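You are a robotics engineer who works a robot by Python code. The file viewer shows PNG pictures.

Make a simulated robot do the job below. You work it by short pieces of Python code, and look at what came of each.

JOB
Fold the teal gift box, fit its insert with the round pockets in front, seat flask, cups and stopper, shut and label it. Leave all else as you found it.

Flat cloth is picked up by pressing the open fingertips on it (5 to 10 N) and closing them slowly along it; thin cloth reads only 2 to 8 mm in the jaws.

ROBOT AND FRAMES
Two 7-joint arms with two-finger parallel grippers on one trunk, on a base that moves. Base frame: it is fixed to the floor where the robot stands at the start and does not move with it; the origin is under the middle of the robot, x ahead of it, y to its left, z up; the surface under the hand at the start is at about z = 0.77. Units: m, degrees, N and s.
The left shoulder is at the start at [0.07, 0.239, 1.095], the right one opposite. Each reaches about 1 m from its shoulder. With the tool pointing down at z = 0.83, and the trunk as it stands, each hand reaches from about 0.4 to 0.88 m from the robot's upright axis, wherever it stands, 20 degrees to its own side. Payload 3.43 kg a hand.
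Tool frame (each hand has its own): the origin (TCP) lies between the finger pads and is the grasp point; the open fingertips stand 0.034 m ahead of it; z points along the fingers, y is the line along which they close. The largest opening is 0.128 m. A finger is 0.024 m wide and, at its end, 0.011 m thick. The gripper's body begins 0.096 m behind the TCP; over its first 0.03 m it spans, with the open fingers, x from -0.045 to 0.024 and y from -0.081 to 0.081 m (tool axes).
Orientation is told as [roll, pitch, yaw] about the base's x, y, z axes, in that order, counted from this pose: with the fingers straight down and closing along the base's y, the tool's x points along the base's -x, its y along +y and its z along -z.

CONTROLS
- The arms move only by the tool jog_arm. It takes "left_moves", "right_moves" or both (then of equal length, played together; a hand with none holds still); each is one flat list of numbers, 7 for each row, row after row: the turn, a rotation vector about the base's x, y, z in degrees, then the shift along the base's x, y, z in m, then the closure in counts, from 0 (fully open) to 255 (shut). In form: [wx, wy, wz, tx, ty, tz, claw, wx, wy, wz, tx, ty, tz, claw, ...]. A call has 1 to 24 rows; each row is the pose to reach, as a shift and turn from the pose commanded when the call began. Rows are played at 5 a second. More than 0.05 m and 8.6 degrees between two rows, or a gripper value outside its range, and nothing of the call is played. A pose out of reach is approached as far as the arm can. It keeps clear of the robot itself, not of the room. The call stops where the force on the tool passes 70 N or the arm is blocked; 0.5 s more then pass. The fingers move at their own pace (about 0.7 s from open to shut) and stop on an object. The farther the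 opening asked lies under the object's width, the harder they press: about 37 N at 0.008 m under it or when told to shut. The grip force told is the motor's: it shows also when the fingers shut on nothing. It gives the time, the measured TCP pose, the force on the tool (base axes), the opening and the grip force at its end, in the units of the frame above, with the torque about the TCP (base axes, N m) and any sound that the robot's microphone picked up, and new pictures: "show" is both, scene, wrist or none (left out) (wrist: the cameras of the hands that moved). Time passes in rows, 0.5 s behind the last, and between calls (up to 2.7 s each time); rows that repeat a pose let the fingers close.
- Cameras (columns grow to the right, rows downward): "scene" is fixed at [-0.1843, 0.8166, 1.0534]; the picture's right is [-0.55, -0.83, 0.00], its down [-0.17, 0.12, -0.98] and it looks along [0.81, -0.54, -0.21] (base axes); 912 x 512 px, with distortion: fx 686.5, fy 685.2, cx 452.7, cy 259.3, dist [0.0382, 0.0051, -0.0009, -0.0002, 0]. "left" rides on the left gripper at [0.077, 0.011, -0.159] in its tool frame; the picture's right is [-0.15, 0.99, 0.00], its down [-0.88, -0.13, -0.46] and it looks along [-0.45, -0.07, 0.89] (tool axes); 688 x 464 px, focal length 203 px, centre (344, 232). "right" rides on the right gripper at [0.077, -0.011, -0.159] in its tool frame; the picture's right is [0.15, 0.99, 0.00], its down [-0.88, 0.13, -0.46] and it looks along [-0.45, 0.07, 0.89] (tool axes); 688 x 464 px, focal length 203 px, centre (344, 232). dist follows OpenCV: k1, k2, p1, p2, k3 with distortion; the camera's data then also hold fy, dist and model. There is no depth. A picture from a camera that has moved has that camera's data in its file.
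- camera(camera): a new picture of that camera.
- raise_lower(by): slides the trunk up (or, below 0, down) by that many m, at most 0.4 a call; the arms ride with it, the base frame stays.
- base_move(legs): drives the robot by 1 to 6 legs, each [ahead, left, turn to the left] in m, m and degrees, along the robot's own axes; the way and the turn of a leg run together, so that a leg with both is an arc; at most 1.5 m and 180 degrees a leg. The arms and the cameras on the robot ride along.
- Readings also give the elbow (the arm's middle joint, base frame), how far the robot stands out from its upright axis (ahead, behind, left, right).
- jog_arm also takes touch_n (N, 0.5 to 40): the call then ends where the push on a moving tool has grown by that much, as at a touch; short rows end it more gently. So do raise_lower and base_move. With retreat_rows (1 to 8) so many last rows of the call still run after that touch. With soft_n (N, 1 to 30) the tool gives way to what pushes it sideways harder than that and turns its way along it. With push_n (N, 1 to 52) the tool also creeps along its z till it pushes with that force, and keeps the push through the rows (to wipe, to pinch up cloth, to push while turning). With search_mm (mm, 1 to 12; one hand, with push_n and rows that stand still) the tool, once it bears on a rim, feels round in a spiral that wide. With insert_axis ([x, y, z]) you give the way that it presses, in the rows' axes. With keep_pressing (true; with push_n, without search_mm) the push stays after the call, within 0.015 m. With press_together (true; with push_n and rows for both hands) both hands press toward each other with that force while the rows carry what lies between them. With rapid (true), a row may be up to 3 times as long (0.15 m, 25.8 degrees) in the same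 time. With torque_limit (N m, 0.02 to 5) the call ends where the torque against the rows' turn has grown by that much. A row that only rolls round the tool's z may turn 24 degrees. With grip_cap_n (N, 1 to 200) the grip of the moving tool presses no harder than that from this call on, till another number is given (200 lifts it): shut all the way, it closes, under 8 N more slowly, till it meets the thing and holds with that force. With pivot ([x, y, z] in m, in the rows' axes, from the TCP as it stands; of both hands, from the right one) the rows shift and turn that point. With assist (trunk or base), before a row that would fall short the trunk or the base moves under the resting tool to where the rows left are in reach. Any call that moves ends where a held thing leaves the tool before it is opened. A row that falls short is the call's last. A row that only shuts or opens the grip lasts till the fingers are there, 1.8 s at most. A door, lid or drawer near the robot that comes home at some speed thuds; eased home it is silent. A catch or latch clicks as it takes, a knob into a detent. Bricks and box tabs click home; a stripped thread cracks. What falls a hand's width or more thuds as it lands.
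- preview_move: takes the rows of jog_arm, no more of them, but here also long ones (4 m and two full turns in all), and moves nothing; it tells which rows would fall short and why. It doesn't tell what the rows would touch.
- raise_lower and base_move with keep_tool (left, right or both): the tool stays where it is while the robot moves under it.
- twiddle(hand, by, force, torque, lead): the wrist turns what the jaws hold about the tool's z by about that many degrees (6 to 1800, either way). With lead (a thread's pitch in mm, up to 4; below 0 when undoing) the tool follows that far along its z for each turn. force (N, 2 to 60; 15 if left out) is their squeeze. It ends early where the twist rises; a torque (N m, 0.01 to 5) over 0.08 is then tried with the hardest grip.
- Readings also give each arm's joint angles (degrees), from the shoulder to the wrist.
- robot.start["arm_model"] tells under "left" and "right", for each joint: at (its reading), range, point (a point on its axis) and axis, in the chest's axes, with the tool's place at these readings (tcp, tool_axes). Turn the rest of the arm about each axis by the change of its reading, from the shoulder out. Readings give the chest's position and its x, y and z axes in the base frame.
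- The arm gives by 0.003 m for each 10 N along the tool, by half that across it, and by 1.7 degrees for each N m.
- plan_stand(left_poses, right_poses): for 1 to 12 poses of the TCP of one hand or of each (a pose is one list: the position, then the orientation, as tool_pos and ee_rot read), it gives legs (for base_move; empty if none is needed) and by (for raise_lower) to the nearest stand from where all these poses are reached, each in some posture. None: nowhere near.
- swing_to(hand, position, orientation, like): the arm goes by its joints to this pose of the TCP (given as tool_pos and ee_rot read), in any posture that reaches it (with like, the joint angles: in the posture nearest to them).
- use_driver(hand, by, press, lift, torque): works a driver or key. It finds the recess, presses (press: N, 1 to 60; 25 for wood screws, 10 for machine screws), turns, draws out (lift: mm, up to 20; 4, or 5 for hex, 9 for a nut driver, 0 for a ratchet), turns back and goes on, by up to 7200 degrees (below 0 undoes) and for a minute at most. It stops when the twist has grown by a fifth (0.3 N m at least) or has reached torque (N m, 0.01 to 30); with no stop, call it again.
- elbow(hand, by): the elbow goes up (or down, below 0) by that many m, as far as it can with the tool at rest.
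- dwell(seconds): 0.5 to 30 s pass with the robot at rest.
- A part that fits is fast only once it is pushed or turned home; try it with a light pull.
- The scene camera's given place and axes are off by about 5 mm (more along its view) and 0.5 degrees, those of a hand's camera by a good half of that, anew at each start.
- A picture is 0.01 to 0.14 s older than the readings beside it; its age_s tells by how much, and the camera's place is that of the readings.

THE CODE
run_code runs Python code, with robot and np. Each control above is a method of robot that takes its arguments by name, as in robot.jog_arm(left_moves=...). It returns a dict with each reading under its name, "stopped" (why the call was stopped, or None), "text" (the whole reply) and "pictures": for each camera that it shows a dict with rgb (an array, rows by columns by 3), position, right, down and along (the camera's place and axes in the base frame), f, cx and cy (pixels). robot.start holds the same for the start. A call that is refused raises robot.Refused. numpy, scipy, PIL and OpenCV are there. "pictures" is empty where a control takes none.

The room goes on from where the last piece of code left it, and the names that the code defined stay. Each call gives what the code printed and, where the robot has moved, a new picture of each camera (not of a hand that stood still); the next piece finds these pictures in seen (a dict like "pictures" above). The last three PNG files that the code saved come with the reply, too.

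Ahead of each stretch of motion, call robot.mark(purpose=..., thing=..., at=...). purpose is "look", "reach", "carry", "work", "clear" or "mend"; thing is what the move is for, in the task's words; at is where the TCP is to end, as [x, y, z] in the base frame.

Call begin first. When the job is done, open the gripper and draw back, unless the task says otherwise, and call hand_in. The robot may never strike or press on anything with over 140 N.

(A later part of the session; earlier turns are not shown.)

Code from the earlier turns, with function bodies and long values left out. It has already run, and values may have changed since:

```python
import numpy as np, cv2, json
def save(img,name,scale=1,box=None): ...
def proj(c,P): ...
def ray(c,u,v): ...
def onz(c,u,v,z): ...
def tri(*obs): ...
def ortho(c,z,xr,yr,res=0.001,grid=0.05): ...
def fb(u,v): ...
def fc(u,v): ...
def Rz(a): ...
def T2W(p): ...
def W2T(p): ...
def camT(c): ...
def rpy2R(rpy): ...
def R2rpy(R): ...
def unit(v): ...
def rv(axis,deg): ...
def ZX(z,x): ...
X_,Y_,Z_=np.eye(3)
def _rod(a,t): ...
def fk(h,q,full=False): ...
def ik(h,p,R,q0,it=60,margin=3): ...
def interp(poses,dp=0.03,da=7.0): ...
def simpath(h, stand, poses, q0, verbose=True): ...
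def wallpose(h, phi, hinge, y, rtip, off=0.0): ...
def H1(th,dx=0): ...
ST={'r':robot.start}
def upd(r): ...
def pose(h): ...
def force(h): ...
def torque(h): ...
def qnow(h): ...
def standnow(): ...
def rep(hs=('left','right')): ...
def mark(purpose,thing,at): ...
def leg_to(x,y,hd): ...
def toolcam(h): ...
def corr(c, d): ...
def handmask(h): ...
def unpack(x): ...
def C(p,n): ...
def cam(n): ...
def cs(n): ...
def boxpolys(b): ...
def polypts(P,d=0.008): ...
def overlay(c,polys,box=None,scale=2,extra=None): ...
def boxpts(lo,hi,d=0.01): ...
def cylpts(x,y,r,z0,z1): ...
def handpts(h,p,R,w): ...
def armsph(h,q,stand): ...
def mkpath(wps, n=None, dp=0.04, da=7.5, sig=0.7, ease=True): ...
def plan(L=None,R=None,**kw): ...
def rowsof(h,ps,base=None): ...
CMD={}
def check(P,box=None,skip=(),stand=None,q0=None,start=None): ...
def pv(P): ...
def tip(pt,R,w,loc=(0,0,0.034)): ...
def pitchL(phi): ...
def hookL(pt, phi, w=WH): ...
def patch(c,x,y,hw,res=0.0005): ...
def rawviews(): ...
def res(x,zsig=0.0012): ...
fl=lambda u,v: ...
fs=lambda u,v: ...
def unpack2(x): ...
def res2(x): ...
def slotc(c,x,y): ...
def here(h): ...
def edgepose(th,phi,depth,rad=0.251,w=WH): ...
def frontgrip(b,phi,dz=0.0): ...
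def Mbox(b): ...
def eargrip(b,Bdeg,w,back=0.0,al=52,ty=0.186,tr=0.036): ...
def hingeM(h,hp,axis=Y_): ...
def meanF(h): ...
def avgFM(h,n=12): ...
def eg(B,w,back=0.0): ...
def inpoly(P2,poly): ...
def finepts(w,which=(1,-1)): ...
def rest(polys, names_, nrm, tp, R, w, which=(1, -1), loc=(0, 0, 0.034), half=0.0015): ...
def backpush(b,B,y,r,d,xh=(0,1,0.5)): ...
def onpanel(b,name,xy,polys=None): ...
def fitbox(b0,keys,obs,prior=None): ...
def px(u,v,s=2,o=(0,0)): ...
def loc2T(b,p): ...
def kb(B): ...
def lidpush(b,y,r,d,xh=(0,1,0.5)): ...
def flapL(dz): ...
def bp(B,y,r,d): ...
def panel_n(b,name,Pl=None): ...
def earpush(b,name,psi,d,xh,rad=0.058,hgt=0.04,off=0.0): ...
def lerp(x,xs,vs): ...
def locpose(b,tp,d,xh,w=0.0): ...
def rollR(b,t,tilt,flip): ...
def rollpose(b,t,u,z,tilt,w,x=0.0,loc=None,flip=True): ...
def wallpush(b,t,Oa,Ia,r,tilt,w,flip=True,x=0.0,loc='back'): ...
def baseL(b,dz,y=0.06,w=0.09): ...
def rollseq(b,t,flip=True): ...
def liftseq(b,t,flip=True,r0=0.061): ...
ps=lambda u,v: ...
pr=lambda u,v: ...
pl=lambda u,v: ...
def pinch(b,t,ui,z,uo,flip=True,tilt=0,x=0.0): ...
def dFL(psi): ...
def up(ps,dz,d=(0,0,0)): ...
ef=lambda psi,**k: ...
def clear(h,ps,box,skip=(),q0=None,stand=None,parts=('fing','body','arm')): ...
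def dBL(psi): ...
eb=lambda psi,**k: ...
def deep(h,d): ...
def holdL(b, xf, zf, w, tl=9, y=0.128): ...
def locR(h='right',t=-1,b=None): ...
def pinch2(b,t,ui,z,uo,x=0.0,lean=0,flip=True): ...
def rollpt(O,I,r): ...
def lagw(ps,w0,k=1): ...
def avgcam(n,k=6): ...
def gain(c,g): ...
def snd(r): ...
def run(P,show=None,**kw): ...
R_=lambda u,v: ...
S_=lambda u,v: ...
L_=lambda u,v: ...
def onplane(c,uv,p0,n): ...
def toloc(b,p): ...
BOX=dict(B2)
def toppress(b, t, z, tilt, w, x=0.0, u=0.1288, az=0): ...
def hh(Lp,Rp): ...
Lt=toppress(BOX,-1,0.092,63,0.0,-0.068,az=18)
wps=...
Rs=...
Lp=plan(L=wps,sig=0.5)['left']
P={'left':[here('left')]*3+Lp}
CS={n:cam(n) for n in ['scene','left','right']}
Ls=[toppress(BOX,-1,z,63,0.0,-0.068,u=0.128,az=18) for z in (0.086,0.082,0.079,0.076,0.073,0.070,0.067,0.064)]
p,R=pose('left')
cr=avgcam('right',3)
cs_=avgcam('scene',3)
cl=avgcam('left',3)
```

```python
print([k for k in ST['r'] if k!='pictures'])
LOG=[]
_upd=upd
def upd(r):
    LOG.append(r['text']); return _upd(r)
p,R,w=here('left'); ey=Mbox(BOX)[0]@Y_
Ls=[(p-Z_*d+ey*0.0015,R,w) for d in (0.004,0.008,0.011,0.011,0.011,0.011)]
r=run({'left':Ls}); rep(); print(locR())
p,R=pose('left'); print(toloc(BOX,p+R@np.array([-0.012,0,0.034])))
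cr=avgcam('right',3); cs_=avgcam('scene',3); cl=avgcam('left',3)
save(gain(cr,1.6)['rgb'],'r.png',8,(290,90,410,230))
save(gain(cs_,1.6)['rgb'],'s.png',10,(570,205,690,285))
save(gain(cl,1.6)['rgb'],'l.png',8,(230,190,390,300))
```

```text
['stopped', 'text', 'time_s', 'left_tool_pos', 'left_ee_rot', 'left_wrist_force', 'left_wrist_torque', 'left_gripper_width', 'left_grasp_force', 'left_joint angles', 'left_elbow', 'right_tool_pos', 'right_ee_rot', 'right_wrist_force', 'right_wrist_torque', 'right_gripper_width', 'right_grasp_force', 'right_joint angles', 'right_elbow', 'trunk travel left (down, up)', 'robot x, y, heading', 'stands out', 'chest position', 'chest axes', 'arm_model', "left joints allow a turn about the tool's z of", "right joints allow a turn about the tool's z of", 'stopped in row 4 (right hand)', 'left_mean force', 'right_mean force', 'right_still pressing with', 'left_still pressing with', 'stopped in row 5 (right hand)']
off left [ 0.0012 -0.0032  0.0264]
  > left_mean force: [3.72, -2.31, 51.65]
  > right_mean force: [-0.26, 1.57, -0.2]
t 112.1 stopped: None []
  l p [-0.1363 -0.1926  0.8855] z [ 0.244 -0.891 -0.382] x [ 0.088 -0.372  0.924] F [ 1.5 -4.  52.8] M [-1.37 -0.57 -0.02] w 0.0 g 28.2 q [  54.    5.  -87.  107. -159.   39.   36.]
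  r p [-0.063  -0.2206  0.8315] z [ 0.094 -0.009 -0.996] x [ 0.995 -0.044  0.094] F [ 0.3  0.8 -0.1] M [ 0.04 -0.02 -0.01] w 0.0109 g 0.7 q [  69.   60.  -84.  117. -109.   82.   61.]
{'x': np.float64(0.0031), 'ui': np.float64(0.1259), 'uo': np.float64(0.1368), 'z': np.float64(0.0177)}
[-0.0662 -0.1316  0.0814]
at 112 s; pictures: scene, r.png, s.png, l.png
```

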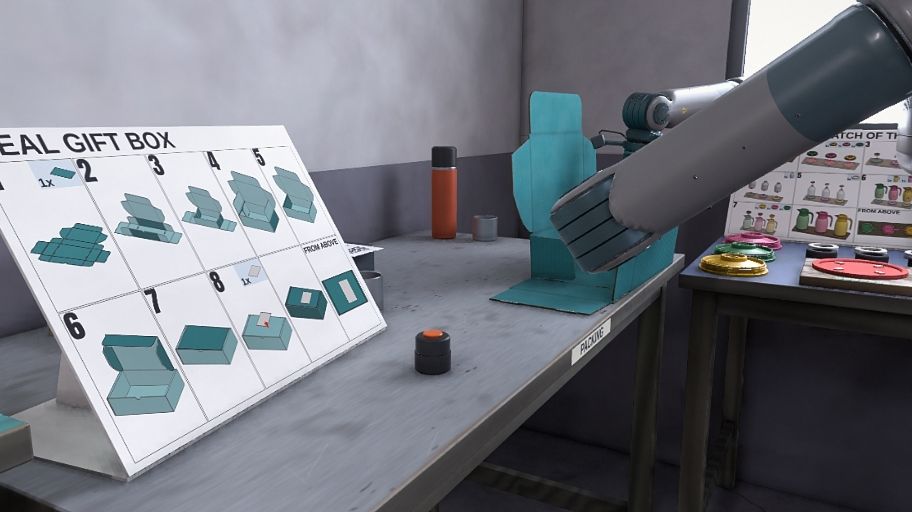

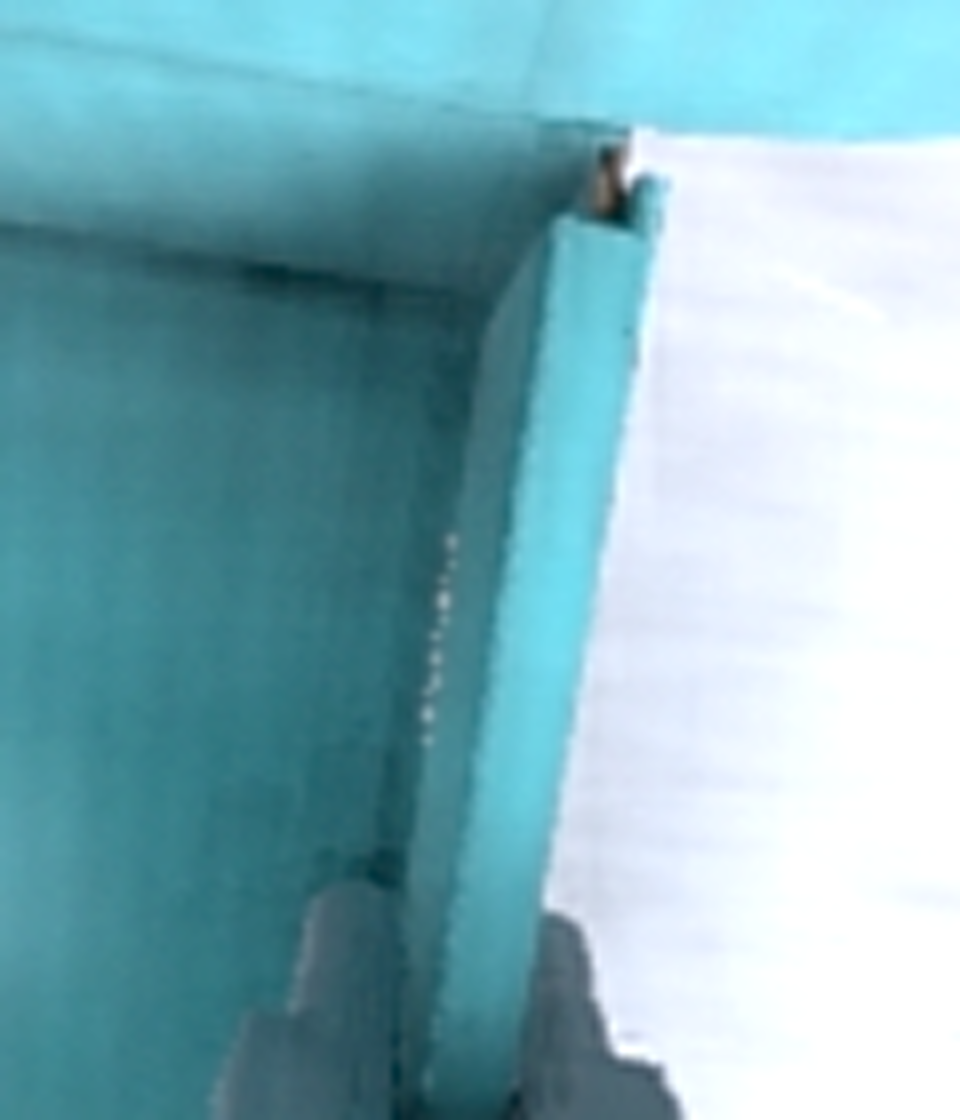

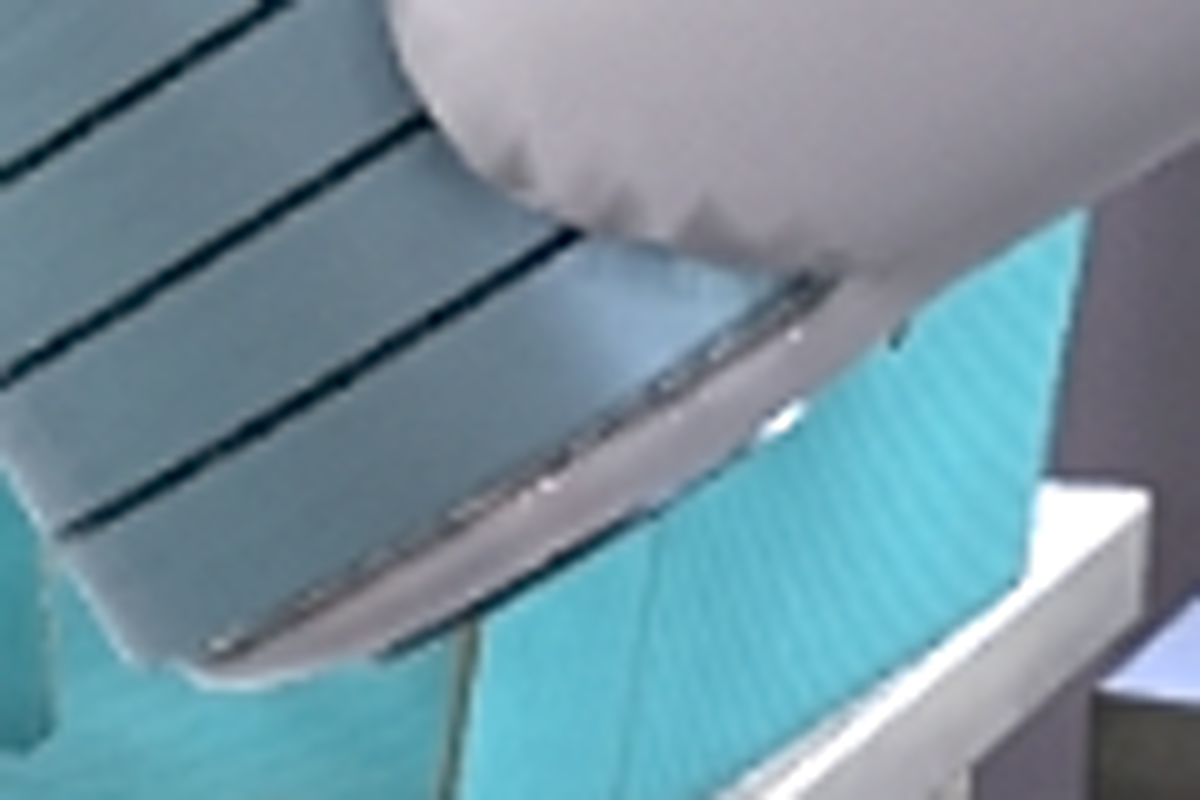

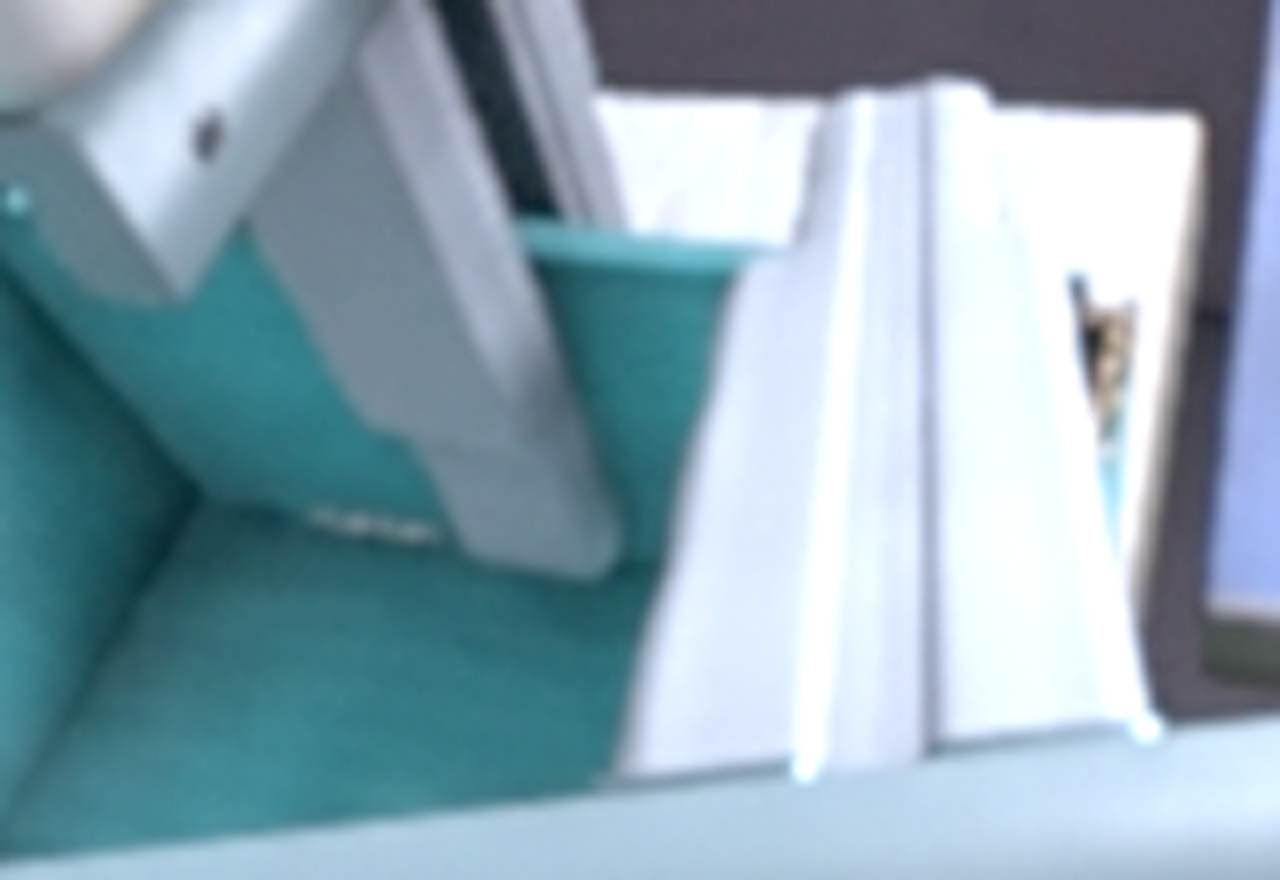

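```python
p,R,w=here('right')
r=run({'right':[(p,R,0.0)]*3}); rep(); print(locR())
p,R=pose('left'); print(toloc(BOX,p+R@np.array([-0.012,0,0.034])), W2T(np.array(ST['r']['left_elbow'])))
cr=avgcam('right',3); cs_=avgcam('scene',3); cl=avgcam('left',3)
save(gain(cr,1.6)['rgb'],'r.png',8,(290,90,410,230))
save(gain(cl,1.6)['rgb'],'l.png',8,(230,190,390,300))
```

```text
> left_mean force: [3.45, -2.64, 52.18]
  > right_mean force: [0.69, 0.31, 0.31]
t 113.8 stopped: None []
  l p [-0.1364 -0.1926  0.8854] z [ 0.244 -0.891 -0.384] x [ 0.089 -0.374  0.923] F [ 3.3 -4.9 51. ] M [-1.34 -0.54 -0.05] w 0.0 g 29.0 q [  54.    5.  -87.  107. -159.   38.   36.]
  r p [-0.063  -0.2208  0.8315] z [ 0.094 -0.011 -0.996] x [ 0.995 -0.044  0.094] F [-2.5  1.3  2.5] M [-0.01 -0.04 -0.27] w 0.0085 g 37.6 q [  69.   60.  -84.  117. -109.   82.   61.]
{'x': np.float64(0.0031), 'ui': np.float64(0.1274), 'uo': np.float64(0.1359), 'z': np.float64(0.0177)}
[-0.0663 -0.1315  0.0813] [-0.1824  0.3554  0.9397]
at 114 s; pictures: scene, r.png, l.png
```

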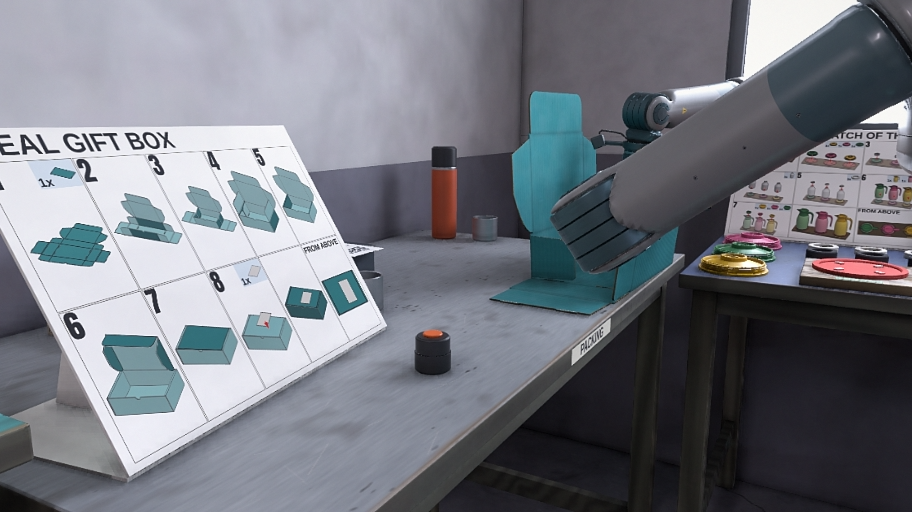

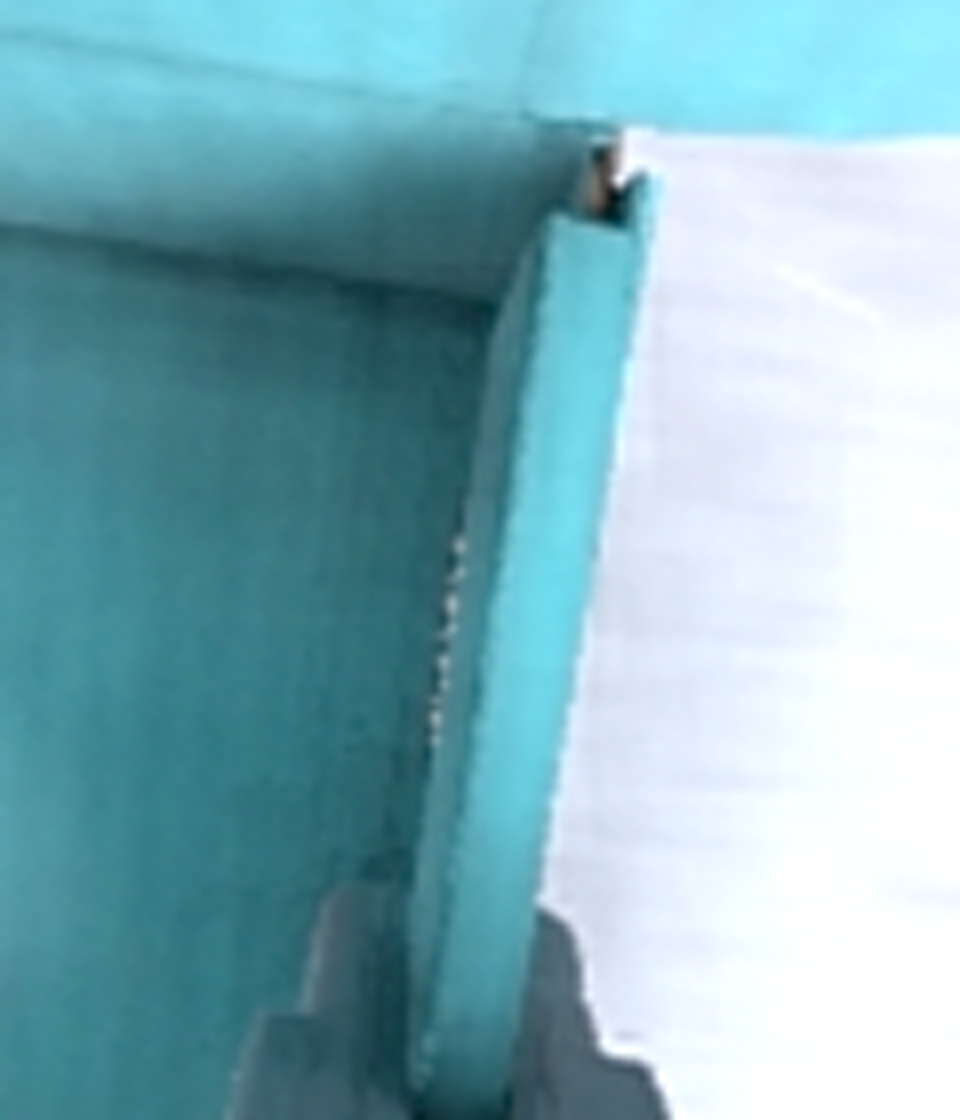

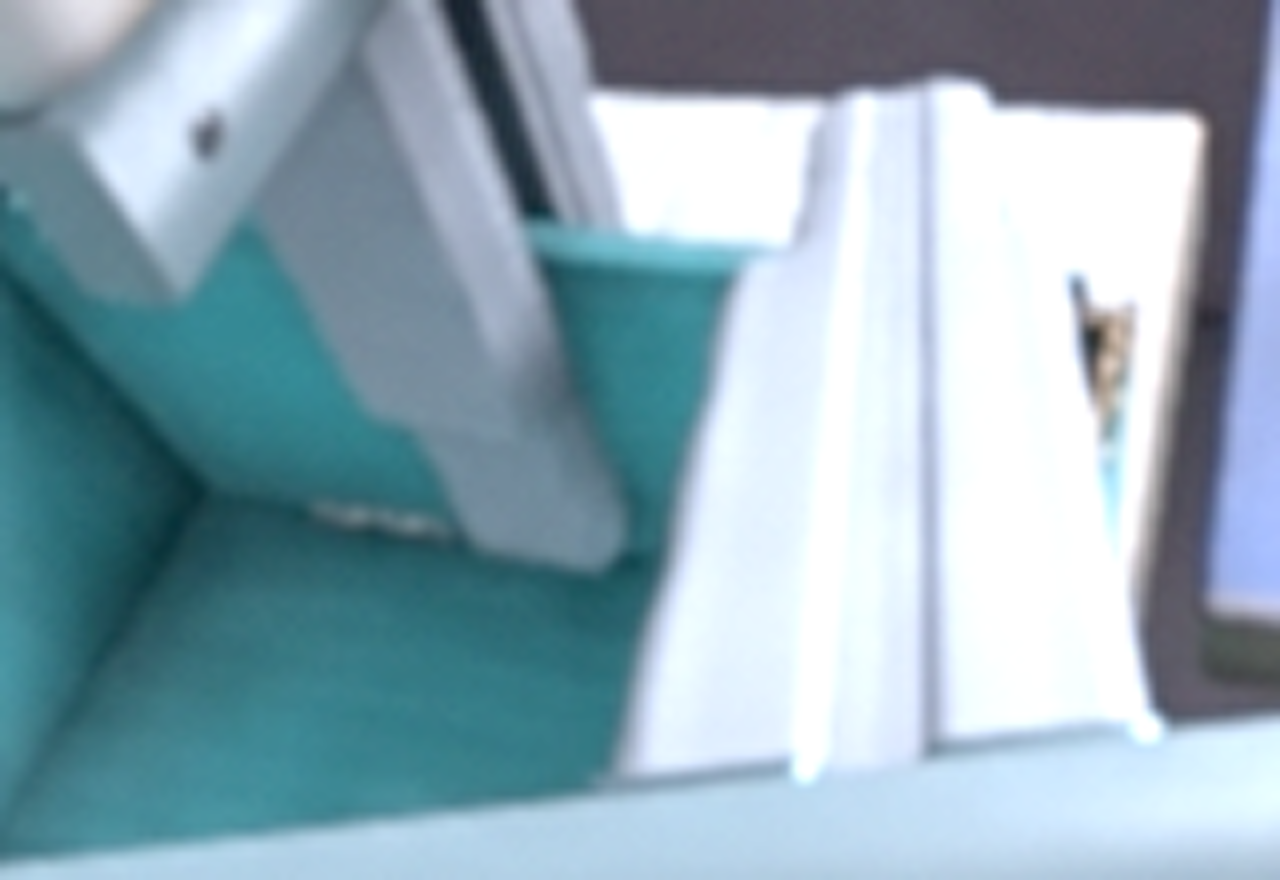

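```python
def top2(b,t,z,tilt,w,x,u=0.129,az=10,roll=28):
    Rb,tb=Mbox(b); R=Rb@rv(Z_,-t*az)@rv(X_,t*tilt)@ZX(-Z_,t*Y_)
    s=np.sign((Rb.T@R)[0,1])            # sign of tool y that points to +x (back finger)
    R2=R@rv(Z_,roll)
    if s*R2[2,1]<0: R2=R@rv(Z_,-roll)
    return (tb+Rb@np.array([x,t*u,z])-R2@np.array([-0.012,s*w/2,0.034]),R2,w),s
def wallgap(b,ps,s):
    p,R,w=ps; P=finepts(w,(-s,))@R.T+p; L=(P-Mbox(b)[1])@Mbox(b)[0]; m=(np.abs(L[:,1])<0.131)&(L[:,2]<0.0785)
    i=np.argmax(L[m][:,0]); return L[m][i].round(4)
Rp=here('right')
for tilt,az,roll,x in ((63,18,28,-0.07),(63,12,30,-0.07),(64,15,35,-0.07),(64,15,35,-0.066)):
    for w in (0.04,0.024):
        Lp,s=top2(BOX,-1,0.082,tilt,w,x,az=az,roll=roll); print(tilt,az,roll,x,w,wallgap(BOX,Lp,s),hh(Lp,Rp),clear('left',Lp,BOX,skip=('IR','OR','FR','BR'),parts=('body','arm')))
```

```text
63 18 28 -0.07 0.04 [-0.1068 -0.1302  0.0661] 0.014 ([(0.033, 'body-b_F'), (0.071, 'arm-b_F'), (0.09, 'arm-b_FL')], np.float64(0.0), array([  58.,    3.,  -92.,  108., -160.,   44.,   16.]))
63 18 28 -0.07 0.024 [-0.0917 -0.1307  0.072 ] 0.015 ([(0.033, 'body-b_F'), (0.071, 'arm-b_F'), (0.093, 'arm-b_FL')], np.float64(0.0), array([  60.,    3.,  -93.,  108., -159.,   42.,   18.]))
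63 12 30 -0.07 0.04 [-0.1058 -0.1273  0.0642] 0.012 ([(0.026, 'body-b_F'), (0.063, 'arm-b_F'), (0.085, 'arm-b_FL')], np.float64(0.0), array([  67.,    3., -100.,  106., -157.,   33.,   19.]))
63 12 30 -0.07 0.024 [-0.0915 -0.128   0.0713] 0.011 ([(0.027, 'body-b_F'), (0.064, 'arm-b_F'), (0.086, 'arm-b_FL')], np.float64(0.0), array([  68.,    3., -100.,  105., -156.,   32.,   19.]))
64 15 35 -0.07 0.04 [-0.1043 -0.1278  0.0614] 0.012 ([(0.026, 'body-b_F'), (0.062, 'arm-b_F'), (0.085, 'arm-b_FL')], np.float64(0.0), array([  62.,    4.,  -97.,  107., -160.,   37.,   13.]))
64 15 35 -0.07 0.024 [-0.0906 -0.1283  0.0696] 0.012 ([(0.026, 'body-b_F'), (0.063, 'arm-b_F'), (0.085, 'arm-b_FL')], np.float64(0.0), array([  63.,    4.,  -97.,  107., -159.,   36.,   13.]))
64 15 35 -0.066 0.04 [-0.1003 -0.1278  0.0614] 0.011 ([(0.023, 'body-b_F'), (0.06, 'arm-b_F'), (0.083, 'arm-b_FL')], np.float64(0.0), array([  62.,    4.,  -96.,  107., -159.,   37.,   11.]))
64 15 35 -0.066 0.024 [-0.0866 -0.1283  0.0696] 0.012 ([(0.024, 'body-b_F'), (0.061, 'arm-b_F'), (0.084, 'arm-b_FL')], np.float64(0.0), array([  64.,    4.,  -97.,  106., -159.,   35.,   13.]))
at 114 s; pictures: none, as the robot has not moved
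```

```python
BOX['yaw']=-2.6; BOX['x']+=0.001
T2=lambda z,w,roll=32,u=0.129,x=-0.069: top2(BOX,-1,z,64,w,x,az=15,roll=roll,u=u)[0]
p,R,w=here('left')
Ls=[(p+Z_*0.015,R,0.0),(p+Z_*0.032,R,0.0),T2(0.091,0.015,2),T2(0.092,0.032,8),T2(0.092,0.038,16),T2(0.091,0.038,24),T2(0.089,0.038),T2(0.084,0.038),T2(0.079,0.038),T2(0.074,0.038),T2(0.070,0.038)]
check({'left':Ls[2:8]},box=BOX,skip=('IR','OR','FR','BR'))
mark('work','top of the right side wall and front wall',Ls[-4][0])
r=run({'left':Ls}); rep()
p,R=pose('left'); print(toloc(BOX,p+R@np.array([-0.012,s*0.019,0.034])))
F,M=force('left'),torque('left'); print('contact',toloc(BOX,p+np.array([-M[1]/F[2],M[0]/F[2],0])))
cl=avgcam('left',3)
save(gain(cl,1.0)['rgb'],'l.png',6,(220,160,440,310))
```

```text
rows 6 ik {'left': array([0.   , 0.004])} q {'left': array([  62.,    4.,  -95.,  107., -158.,   37.,   13.])}
  near: l-fing-b_F 0.009@4, lfing-r-body 0.013@0, lbody-r-body 0.023@5, l-body-b_F 0.028@5
off left [ 0.0016 -0.0014  0.0102]
t 116.4 stopped: None []
  l p [-0.1586 -0.1916  0.8752] z [ 0.198 -0.891 -0.408] x [-0.459 -0.452  0.765] F [-0.4 -1.8 21.6] M [-0.53 -0.59 -0.07] w 0.0396 g 5.8 q [  55.    5.  -90.  108. -158.   38.    4.]
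  r p [-0.0603 -0.2197  0.8323] z [ 0.092 -0.009 -0.996] x [ 0.995 -0.037  0.092] F [ 3.2 -0.3  4.7] M [-0.03  0.11 -0.03] w 0.0085 g 36.6 q [  69.   60.  -84.  117. -109.   82.   61.]
[-0.0671 -0.1309  0.0816]
contact [-0.0684 -0.1298  0.0952]
at 116 s; pictures: scene, left, l.png
```

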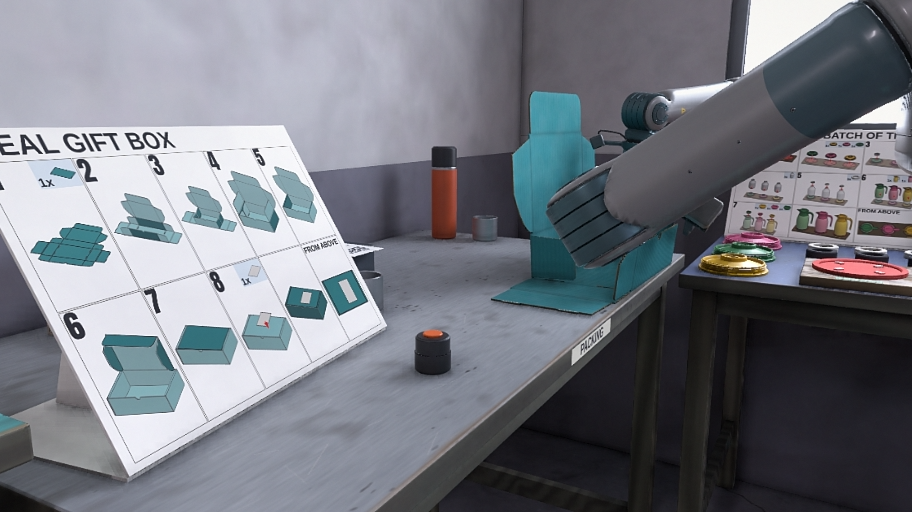

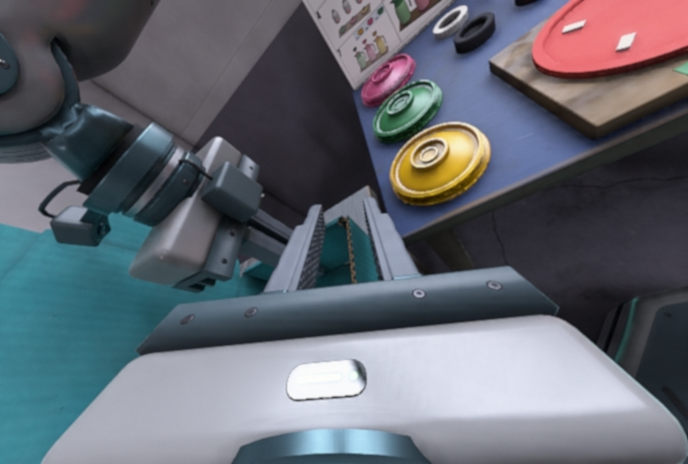

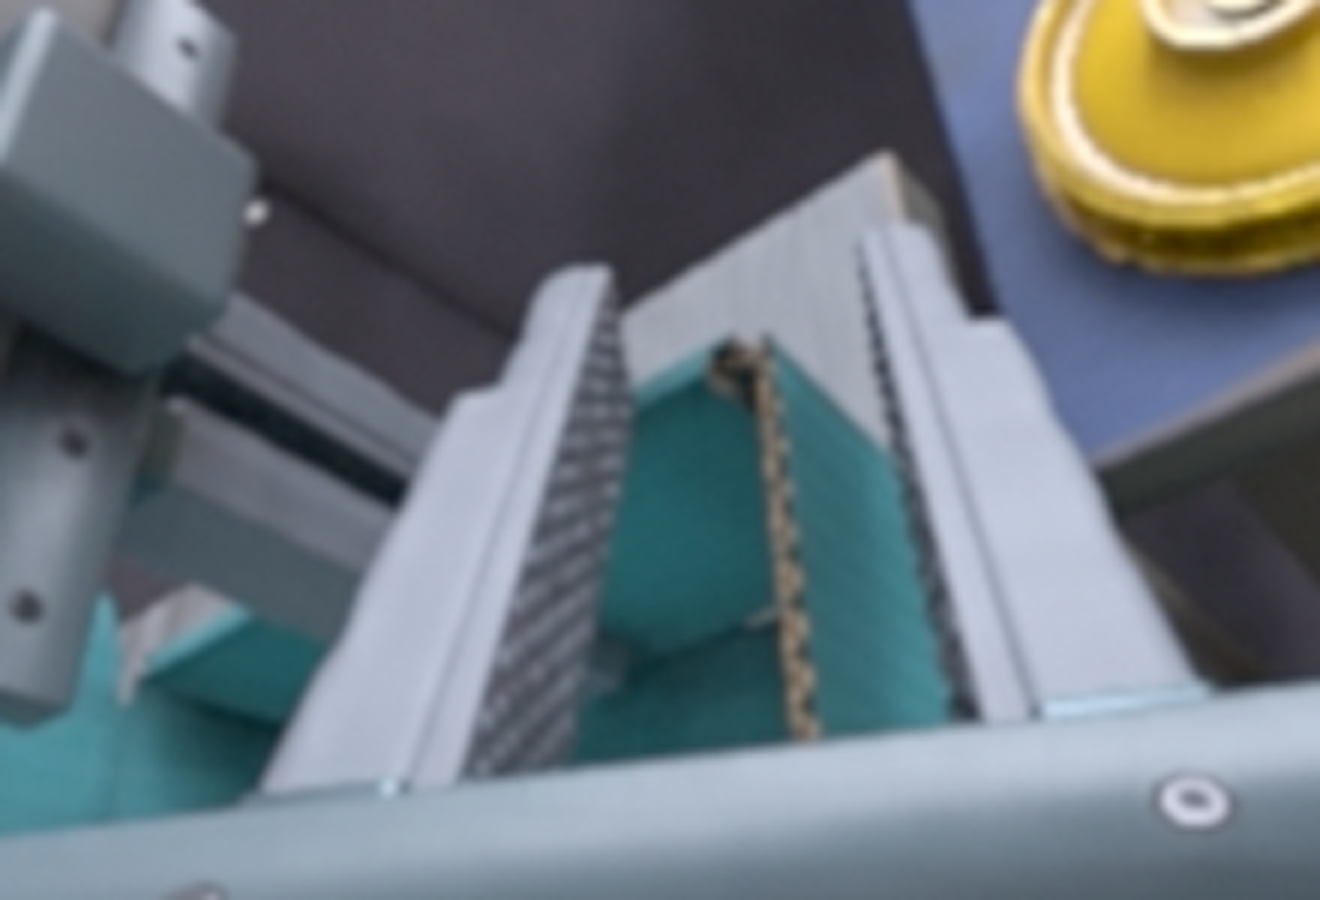

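```python
p,R,w=here('right')
Ls=[T2(z,w_) for z,w_ in ((0.070,0.038),(0.069,0.034),(0.068,0.029),(0.067,0.024),(0.066,0.020),(0.066,0.020))]
Ls=lagw(Ls,0.038)[1:]
Rs=[(p,R,0.0095)]*len(Ls)
r=run({'left':Ls,'right':Rs}); rep()
p,R=pose('left'); print(toloc(BOX,p+R@np.array([-0.012,s*ST['r']['left_gripper_width']/2,0.034])))
F,M=force('left'),torque('left'); print('contact',toloc(BOX,p+np.array([-M[1]/F[2],M[0]/F[2],0])))
cl=avgcam('left',3); cr=avgcam('right',3)
save(gain(cl,1.0)['rgb'],'l.png',6,(220,160,440,310))
save(gain(cr,1.6)['rgb'],'r.png',8,(290,90,410,230))
```

```text
off left [-0.0002 -0.0018  0.0143]
  > left_mean force: [-0.76, -2.72, 27.36]
  > right_mean force: [0.91, 0.81, -0.14]
t 118.0 stopped: None []
  l p [-0.1525 -0.1925  0.8796] z [ 0.19  -0.896 -0.402] x [-0.464 -0.443  0.767] F [-3.3 -2.3 27.2] M [-0.67 -0.51 -0.1 ] w 0.0217 g 7.2 q [  56.    5.  -90.  107. -156.   37.    3.]
  r p [-0.0604 -0.2201  0.8308] z [ 0.092 -0.005 -0.996] x [ 0.995 -0.039  0.092] F [ 1.1  0.3 -0.2] M [ 0.03 -0.03  0.  ] w 0.0102 g 3.5 q [  69.   60.  -84.  117. -109.   82.   61.]
[-0.0682 -0.1318  0.0822]
contact [-0.0711 -0.1311  0.0996]
at 118 s; pictures: scene, left, l.png, r.png
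```

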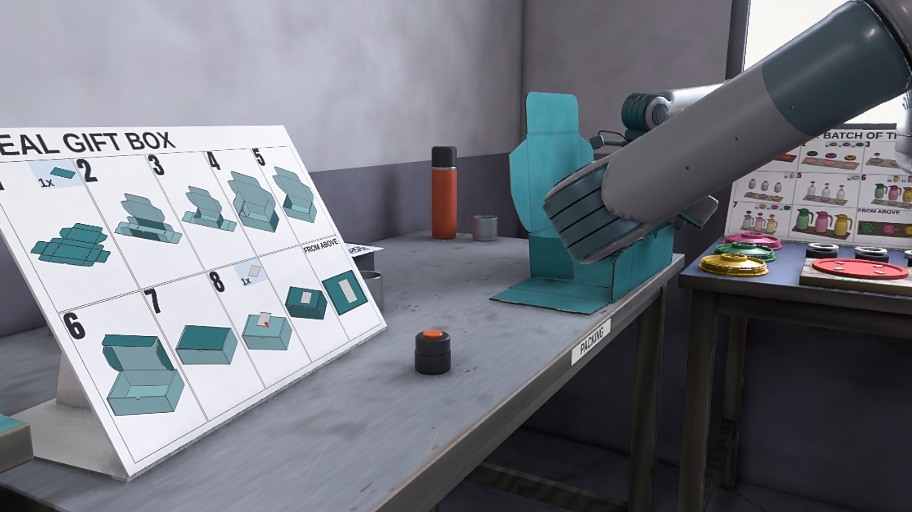

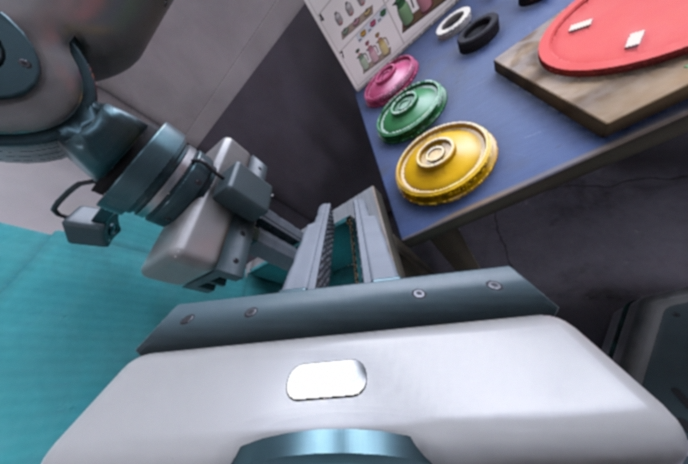

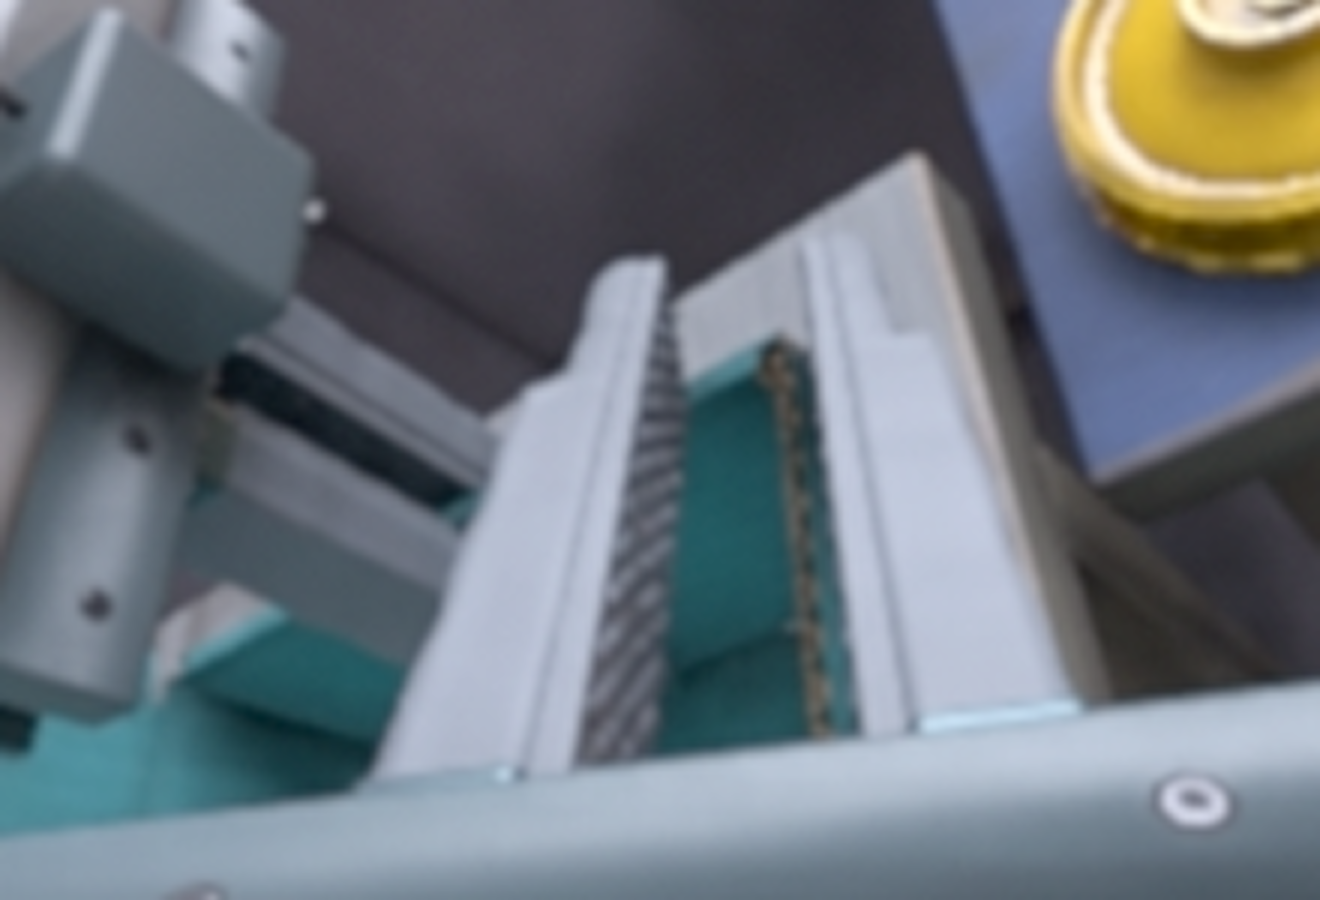

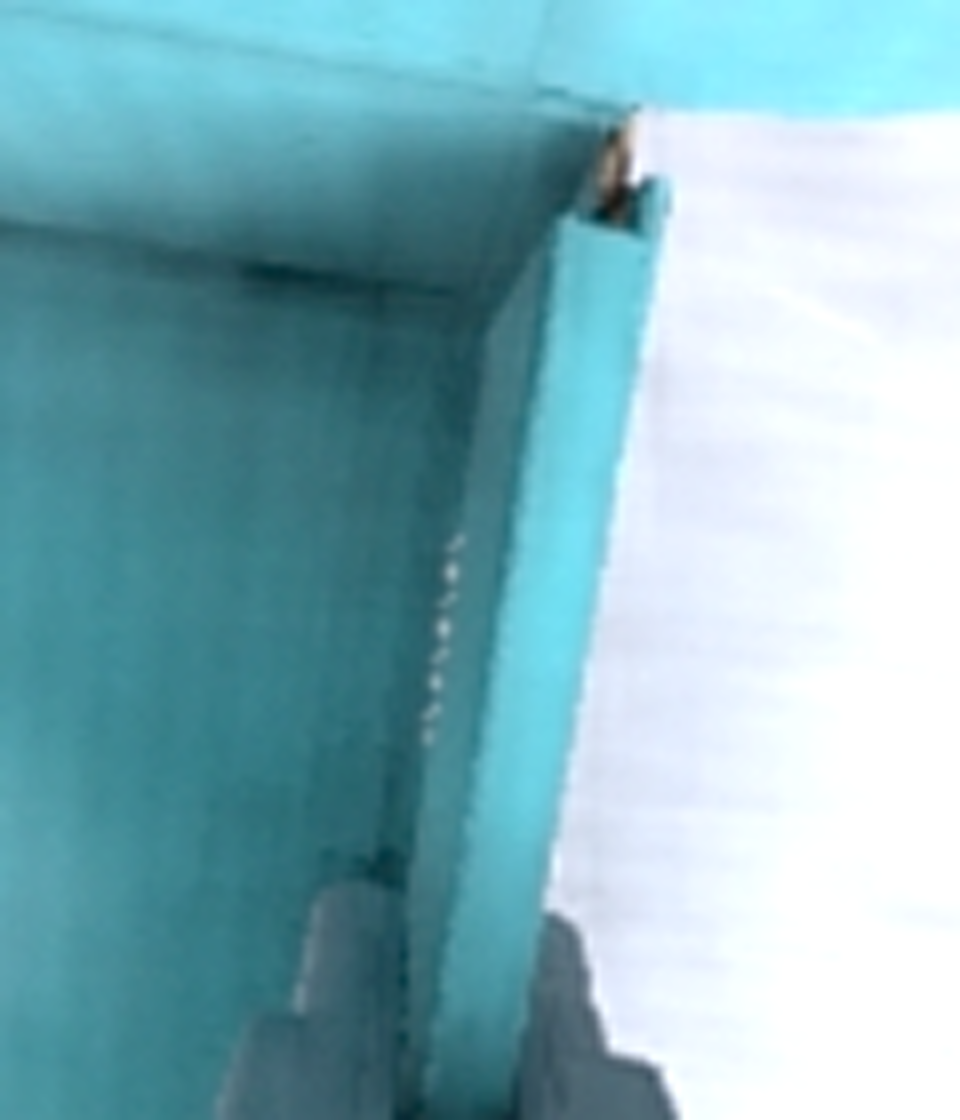

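```python
cr=avgcam('right',12); SNAP={'loose':cr}
def rect(b,c,xr,ur,z,t,res=0.00025):
    Rb,tb=Mbox(b); xs=np.arange(xr[1],xr[0],-res); us=np.arange(ur[0],ur[1],res)
    G=np.stack(np.broadcast_arrays(xs[:,None],t*us[None,:],z),-1).reshape(-1,3)@Rb.T+tb
    uv=proj(c,G).reshape(len(xs),len(us),2).astype(np.float32)
    return cv2.remap(c['rgb'],uv[...,0],uv[...,1],cv2.INTER_CUBIC),xs,us
ims=[]
for t in (1,-1):
    im,xs,us=rect(BOX,cr,(0.01,0.095),(0.110,0.145),0.0017,t)
    im=np.clip(255*(im/255.)**0.75*1.5,0,255).astype(np.uint8); im=cv2.resize(im,None,fx=3,fy=3,interpolation=cv2.INTER_CUBIC).copy()
    for u in (0.12,0.125,0.13,0.135): cv2.line(im,(int((u-0.11)/0.00025*3),0),(int((u-0.11)/0.00025*3),25),(255,0,0),2)
    ims.append(im)
    raw,xs,us=rect(BOX,cr,(0.036,0.056),(0.118,0.138),0.0017,t,0.0005); raw2,_,_=rect(BOX,cr,(0.066,0.078),(0.118,0.138),0.0017,t,0.0005)
    print(t); print('u',(us*1000).round(1)); print('R',raw[...,0].mean(0).round(0)); print('G',raw[...,1].mean(0).round(0)); print('R2',raw2[...,0].mean(0).round(0)); print('G2',raw2[...,1].mean(0).round(0))
save(np.hstack(ims),'r.png')
```

```text
1
u [118.  118.5 119.  119.5 120.  120.5 121.  121.5 122.  122.5 123.  123.5 124.  124.5 125.  125.5 126.  126.5 127.  127.5 128.  128.5 129.  129.5 130.  130.5
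 131.  131.5 132.  132.5 133.  133.5 134.  134.5 135.  135.5 136.  136.5 137.  137.5 138. ]
R [31. 31. 31. 32. 32. 32. 33. 34. 36. 39. 42. 46. 49. 48. 40. 31. 27. 29. 36. 46. 51. 48. 43. 38. 35. 33. 31. 30. 30. 31. 32. 32. 32. 31. 30. 29. 29. 31. 32.
 34. 37.]
G [73. 73. 73. 73. 74. 73. 73. 71. 69. 67. 63. 60. 57. 52. 41. 31. 27. 32. 45. 62. 74. 78. 77. 75. 72. 70. 68. 66. 66. 66. 66. 66. 65. 64. 63. 63. 64. 66. 69.
 72. 75.]
R2 [36. 36. 37. 37. 38. 38. 38. 38. 38. 37. 37. 37. 37. 37. 36. 36. 36. 36. 37. 37. 37. 36. 36. 36. 35. 34. 31. 27. 25. 25. 27. 30. 31. 31. 31. 32. 32. 33. 33.
 34. 34.]
G2 [74. 74. 74. 75. 76. 77. 77. 76. 76. 75. 74. 74. 74. 73. 73. 72. 72. 72. 73. 73. 72. 72. 71. 70. 68. 66. 63. 59. 56. 57. 61. 65. 67. 68. 69. 70. 72. 73. 74.
 75. 76.]
-1
u [118.  118.5 119.  119.5 120.  120.5 121.  121.5 122.  122.5 123.  123.5 124.  124.5 125.  125.5 126.  126.5 127.  127.5 128.  128.5 129.  129.5 130.  130.5
 131.  131.5 132.  132.5 133.  133.5 134.  134.5 135.  135.5 136.  136.5 137.  137.5 138. ]
R [15. 15. 14. 13. 12. 11. 11. 11. 11. 11. 11. 12. 15. 21. 30. 38. 37. 31. 26. 24. 23. 23. 22. 22. 21. 20. 18. 16. 19. 26. 33. 38. 41. 43. 43. 42. 42. 42. 42.
 42. 43.]
G [ 44.  43.  42.  41.  39.  39.  38.  37.  36.  36.  35.  35.  37.  42.  51.  59.  60.  56.  53.  53.  54.  54.  55.  54.  54.  53.  52.  52.  57.  67.  78.
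  86.  92.  96.  98.  99. 100. 101. 102. 103. 104.]
R2 [12. 12. 12. 12. 11. 10.  9.  9.  9.  9.  8.  8.  8.  9.  9. 12. 16. 20. 20. 20. 21. 21. 21. 21. 20. 19. 17. 15. 17. 24. 31. 37. 41. 43. 42. 42. 41. 42. 42.
 42. 43.]
G2 [ 37.  36.  36.  35.  33.  32.  31.  30.  30.  30.  29.  29.  29.  30.  31.  34.  39.  43.  44.  45.  46.  47.  47.  47.  48.  47.  46.  47.  52.  63.  74.
  83.  89.  93.  95.  95.  96.  98. 100. 102. 103.]
at 118 s; pictures: r.png
```

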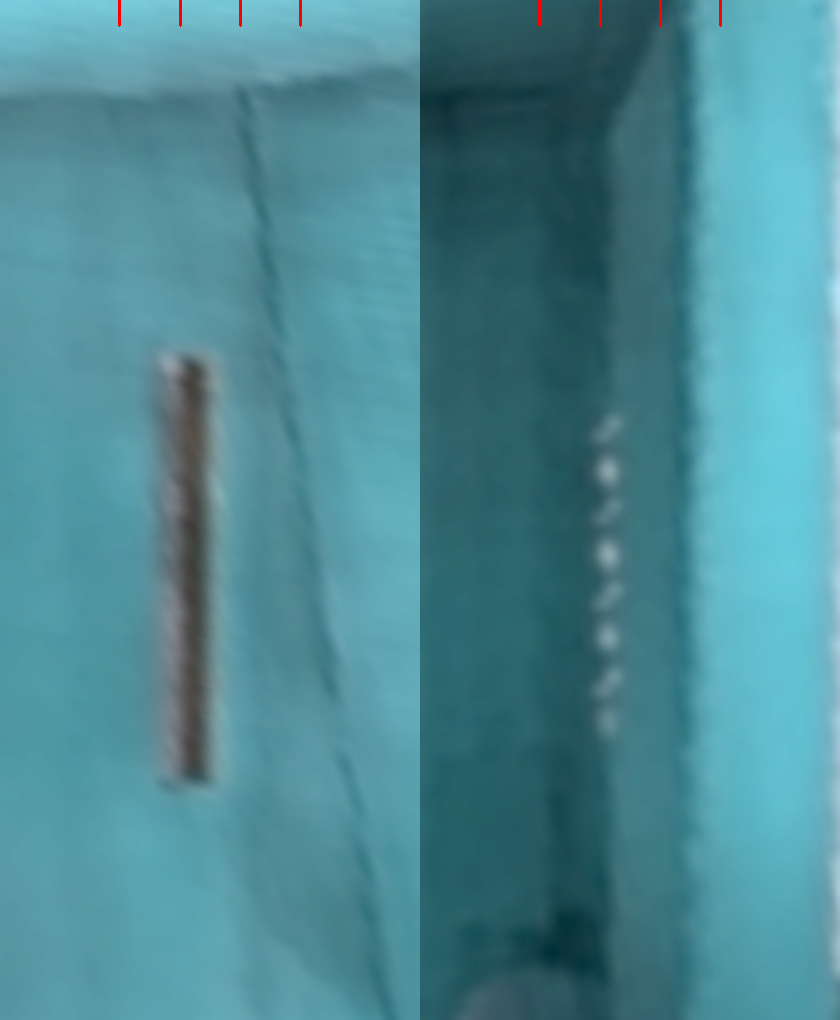

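```python
p,R,w=here('right')
r=run({'right':[(p,R,0.0)]*2}); rep(); print(locR())
cr=avgcam('right',12); SNAP['tight']=cr
ims=[]
for k in ('loose','tight'):
    c=SNAP[k]; t=-1
    im,xs,us=rect(BOX,c,(0.01,0.095),(0.110,0.145),0.0017,t)
    im=np.clip(255*(im/255.)**0.75*2.0,0,255).astype(np.uint8); im=cv2.resize(im,None,fx=3,fy=3,interpolation=cv2.INTER_CUBIC).copy()
    for u in (0.12,0.125,0.13,0.135): cv2.line(im,(int((u-0.11)/0.00025*3),0),(int((u-0.11)/0.00025*3),25),(255,0,0),2)
    ims.append(im)
raw,xs,us=rect(BOX,cr,(0.036,0.056),(0.118,0.138),0.0017,t,0.0005); raw2,_,_=rect(BOX,cr,(0.066,0.078),(0.118,0.138),0.0017,t,0.0005)
print('R',raw[...,0].mean(0).round(0)); print('G',raw[...,1].mean(0).round(0)); print('R2',raw2[...,0].mean(0).round(0)); print('G2',raw2[...,1].mean(0).round(0))
save(np.hstack(ims),'r.png')
```

```text
> left_mean force: [-1.06, -3.18, 26.92]
  > right_mean force: [0.13, 1.4, -0.1]
t 119.2 stopped: None []
  l p [-0.1523 -0.1926  0.8795] z [ 0.19  -0.896 -0.402] x [-0.464 -0.443  0.767] F [-2.7 -1.9 27.3] M [-0.72 -0.53 -0.11] w 0.0215 g 6.3 q [  56.    5.  -90.  107. -156.   37.    3.]
  r p [-0.0604 -0.2202  0.8308] z [ 0.094 -0.006 -0.996] x [ 0.995 -0.044  0.094] F [ 1.5  0.8 -0.1] M [-0.08  0.23 -0.17] w 0.0087 g 29.8 q [  69.   60.  -84.  117. -109.   82.   61.]
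{'x': np.float64(0.0057), 'ui': np.float64(0.1265), 'uo': np.float64(0.1352), 'z': np.float64(0.017)}
R [15. 14. 14. 14. 14. 13. 12. 13. 13. 13. 14. 15. 15. 16. 16. 18. 24. 33. 37. 34. 30. 28. 26. 25. 24. 21. 20. 23. 29. 36. 40. 43. 44. 44. 43. 43. 43. 43. 44.
 44. 44.]
G [ 45.  45.  45.  45.  44.  42.  41.  41.  41.  41.  41.  41.  41.  40.  38.  38.  44.  54.  60.  60.  59.  58.  59.  59.  59.  57.  58.  64.  73.  82.  90.
  95.  98. 100. 100. 101. 102. 104. 105. 106. 107.]
R2 [12. 13. 13. 13. 13. 12. 11. 11. 11. 11. 11. 11. 10. 10. 10. 10. 11. 14. 20. 23. 24. 24. 23. 22. 19. 16. 16. 21. 29. 36. 40. 43. 44. 43. 42. 41. 41. 42. 43.
 44. 45.]
G2 [ 38.  38.  38.  37.  37.  36.  35.  34.  34.  34.  33.  33.  32.  32.  32.  32.  33.  37.  43.  48.  49.  49.  49.  49.  48.  47.  49.  58.  69.  80.  87.
  93.  96.  97.  97.  97.  98. 100. 102. 104. 106.]
at 119 s; pictures: scene, r.png
```

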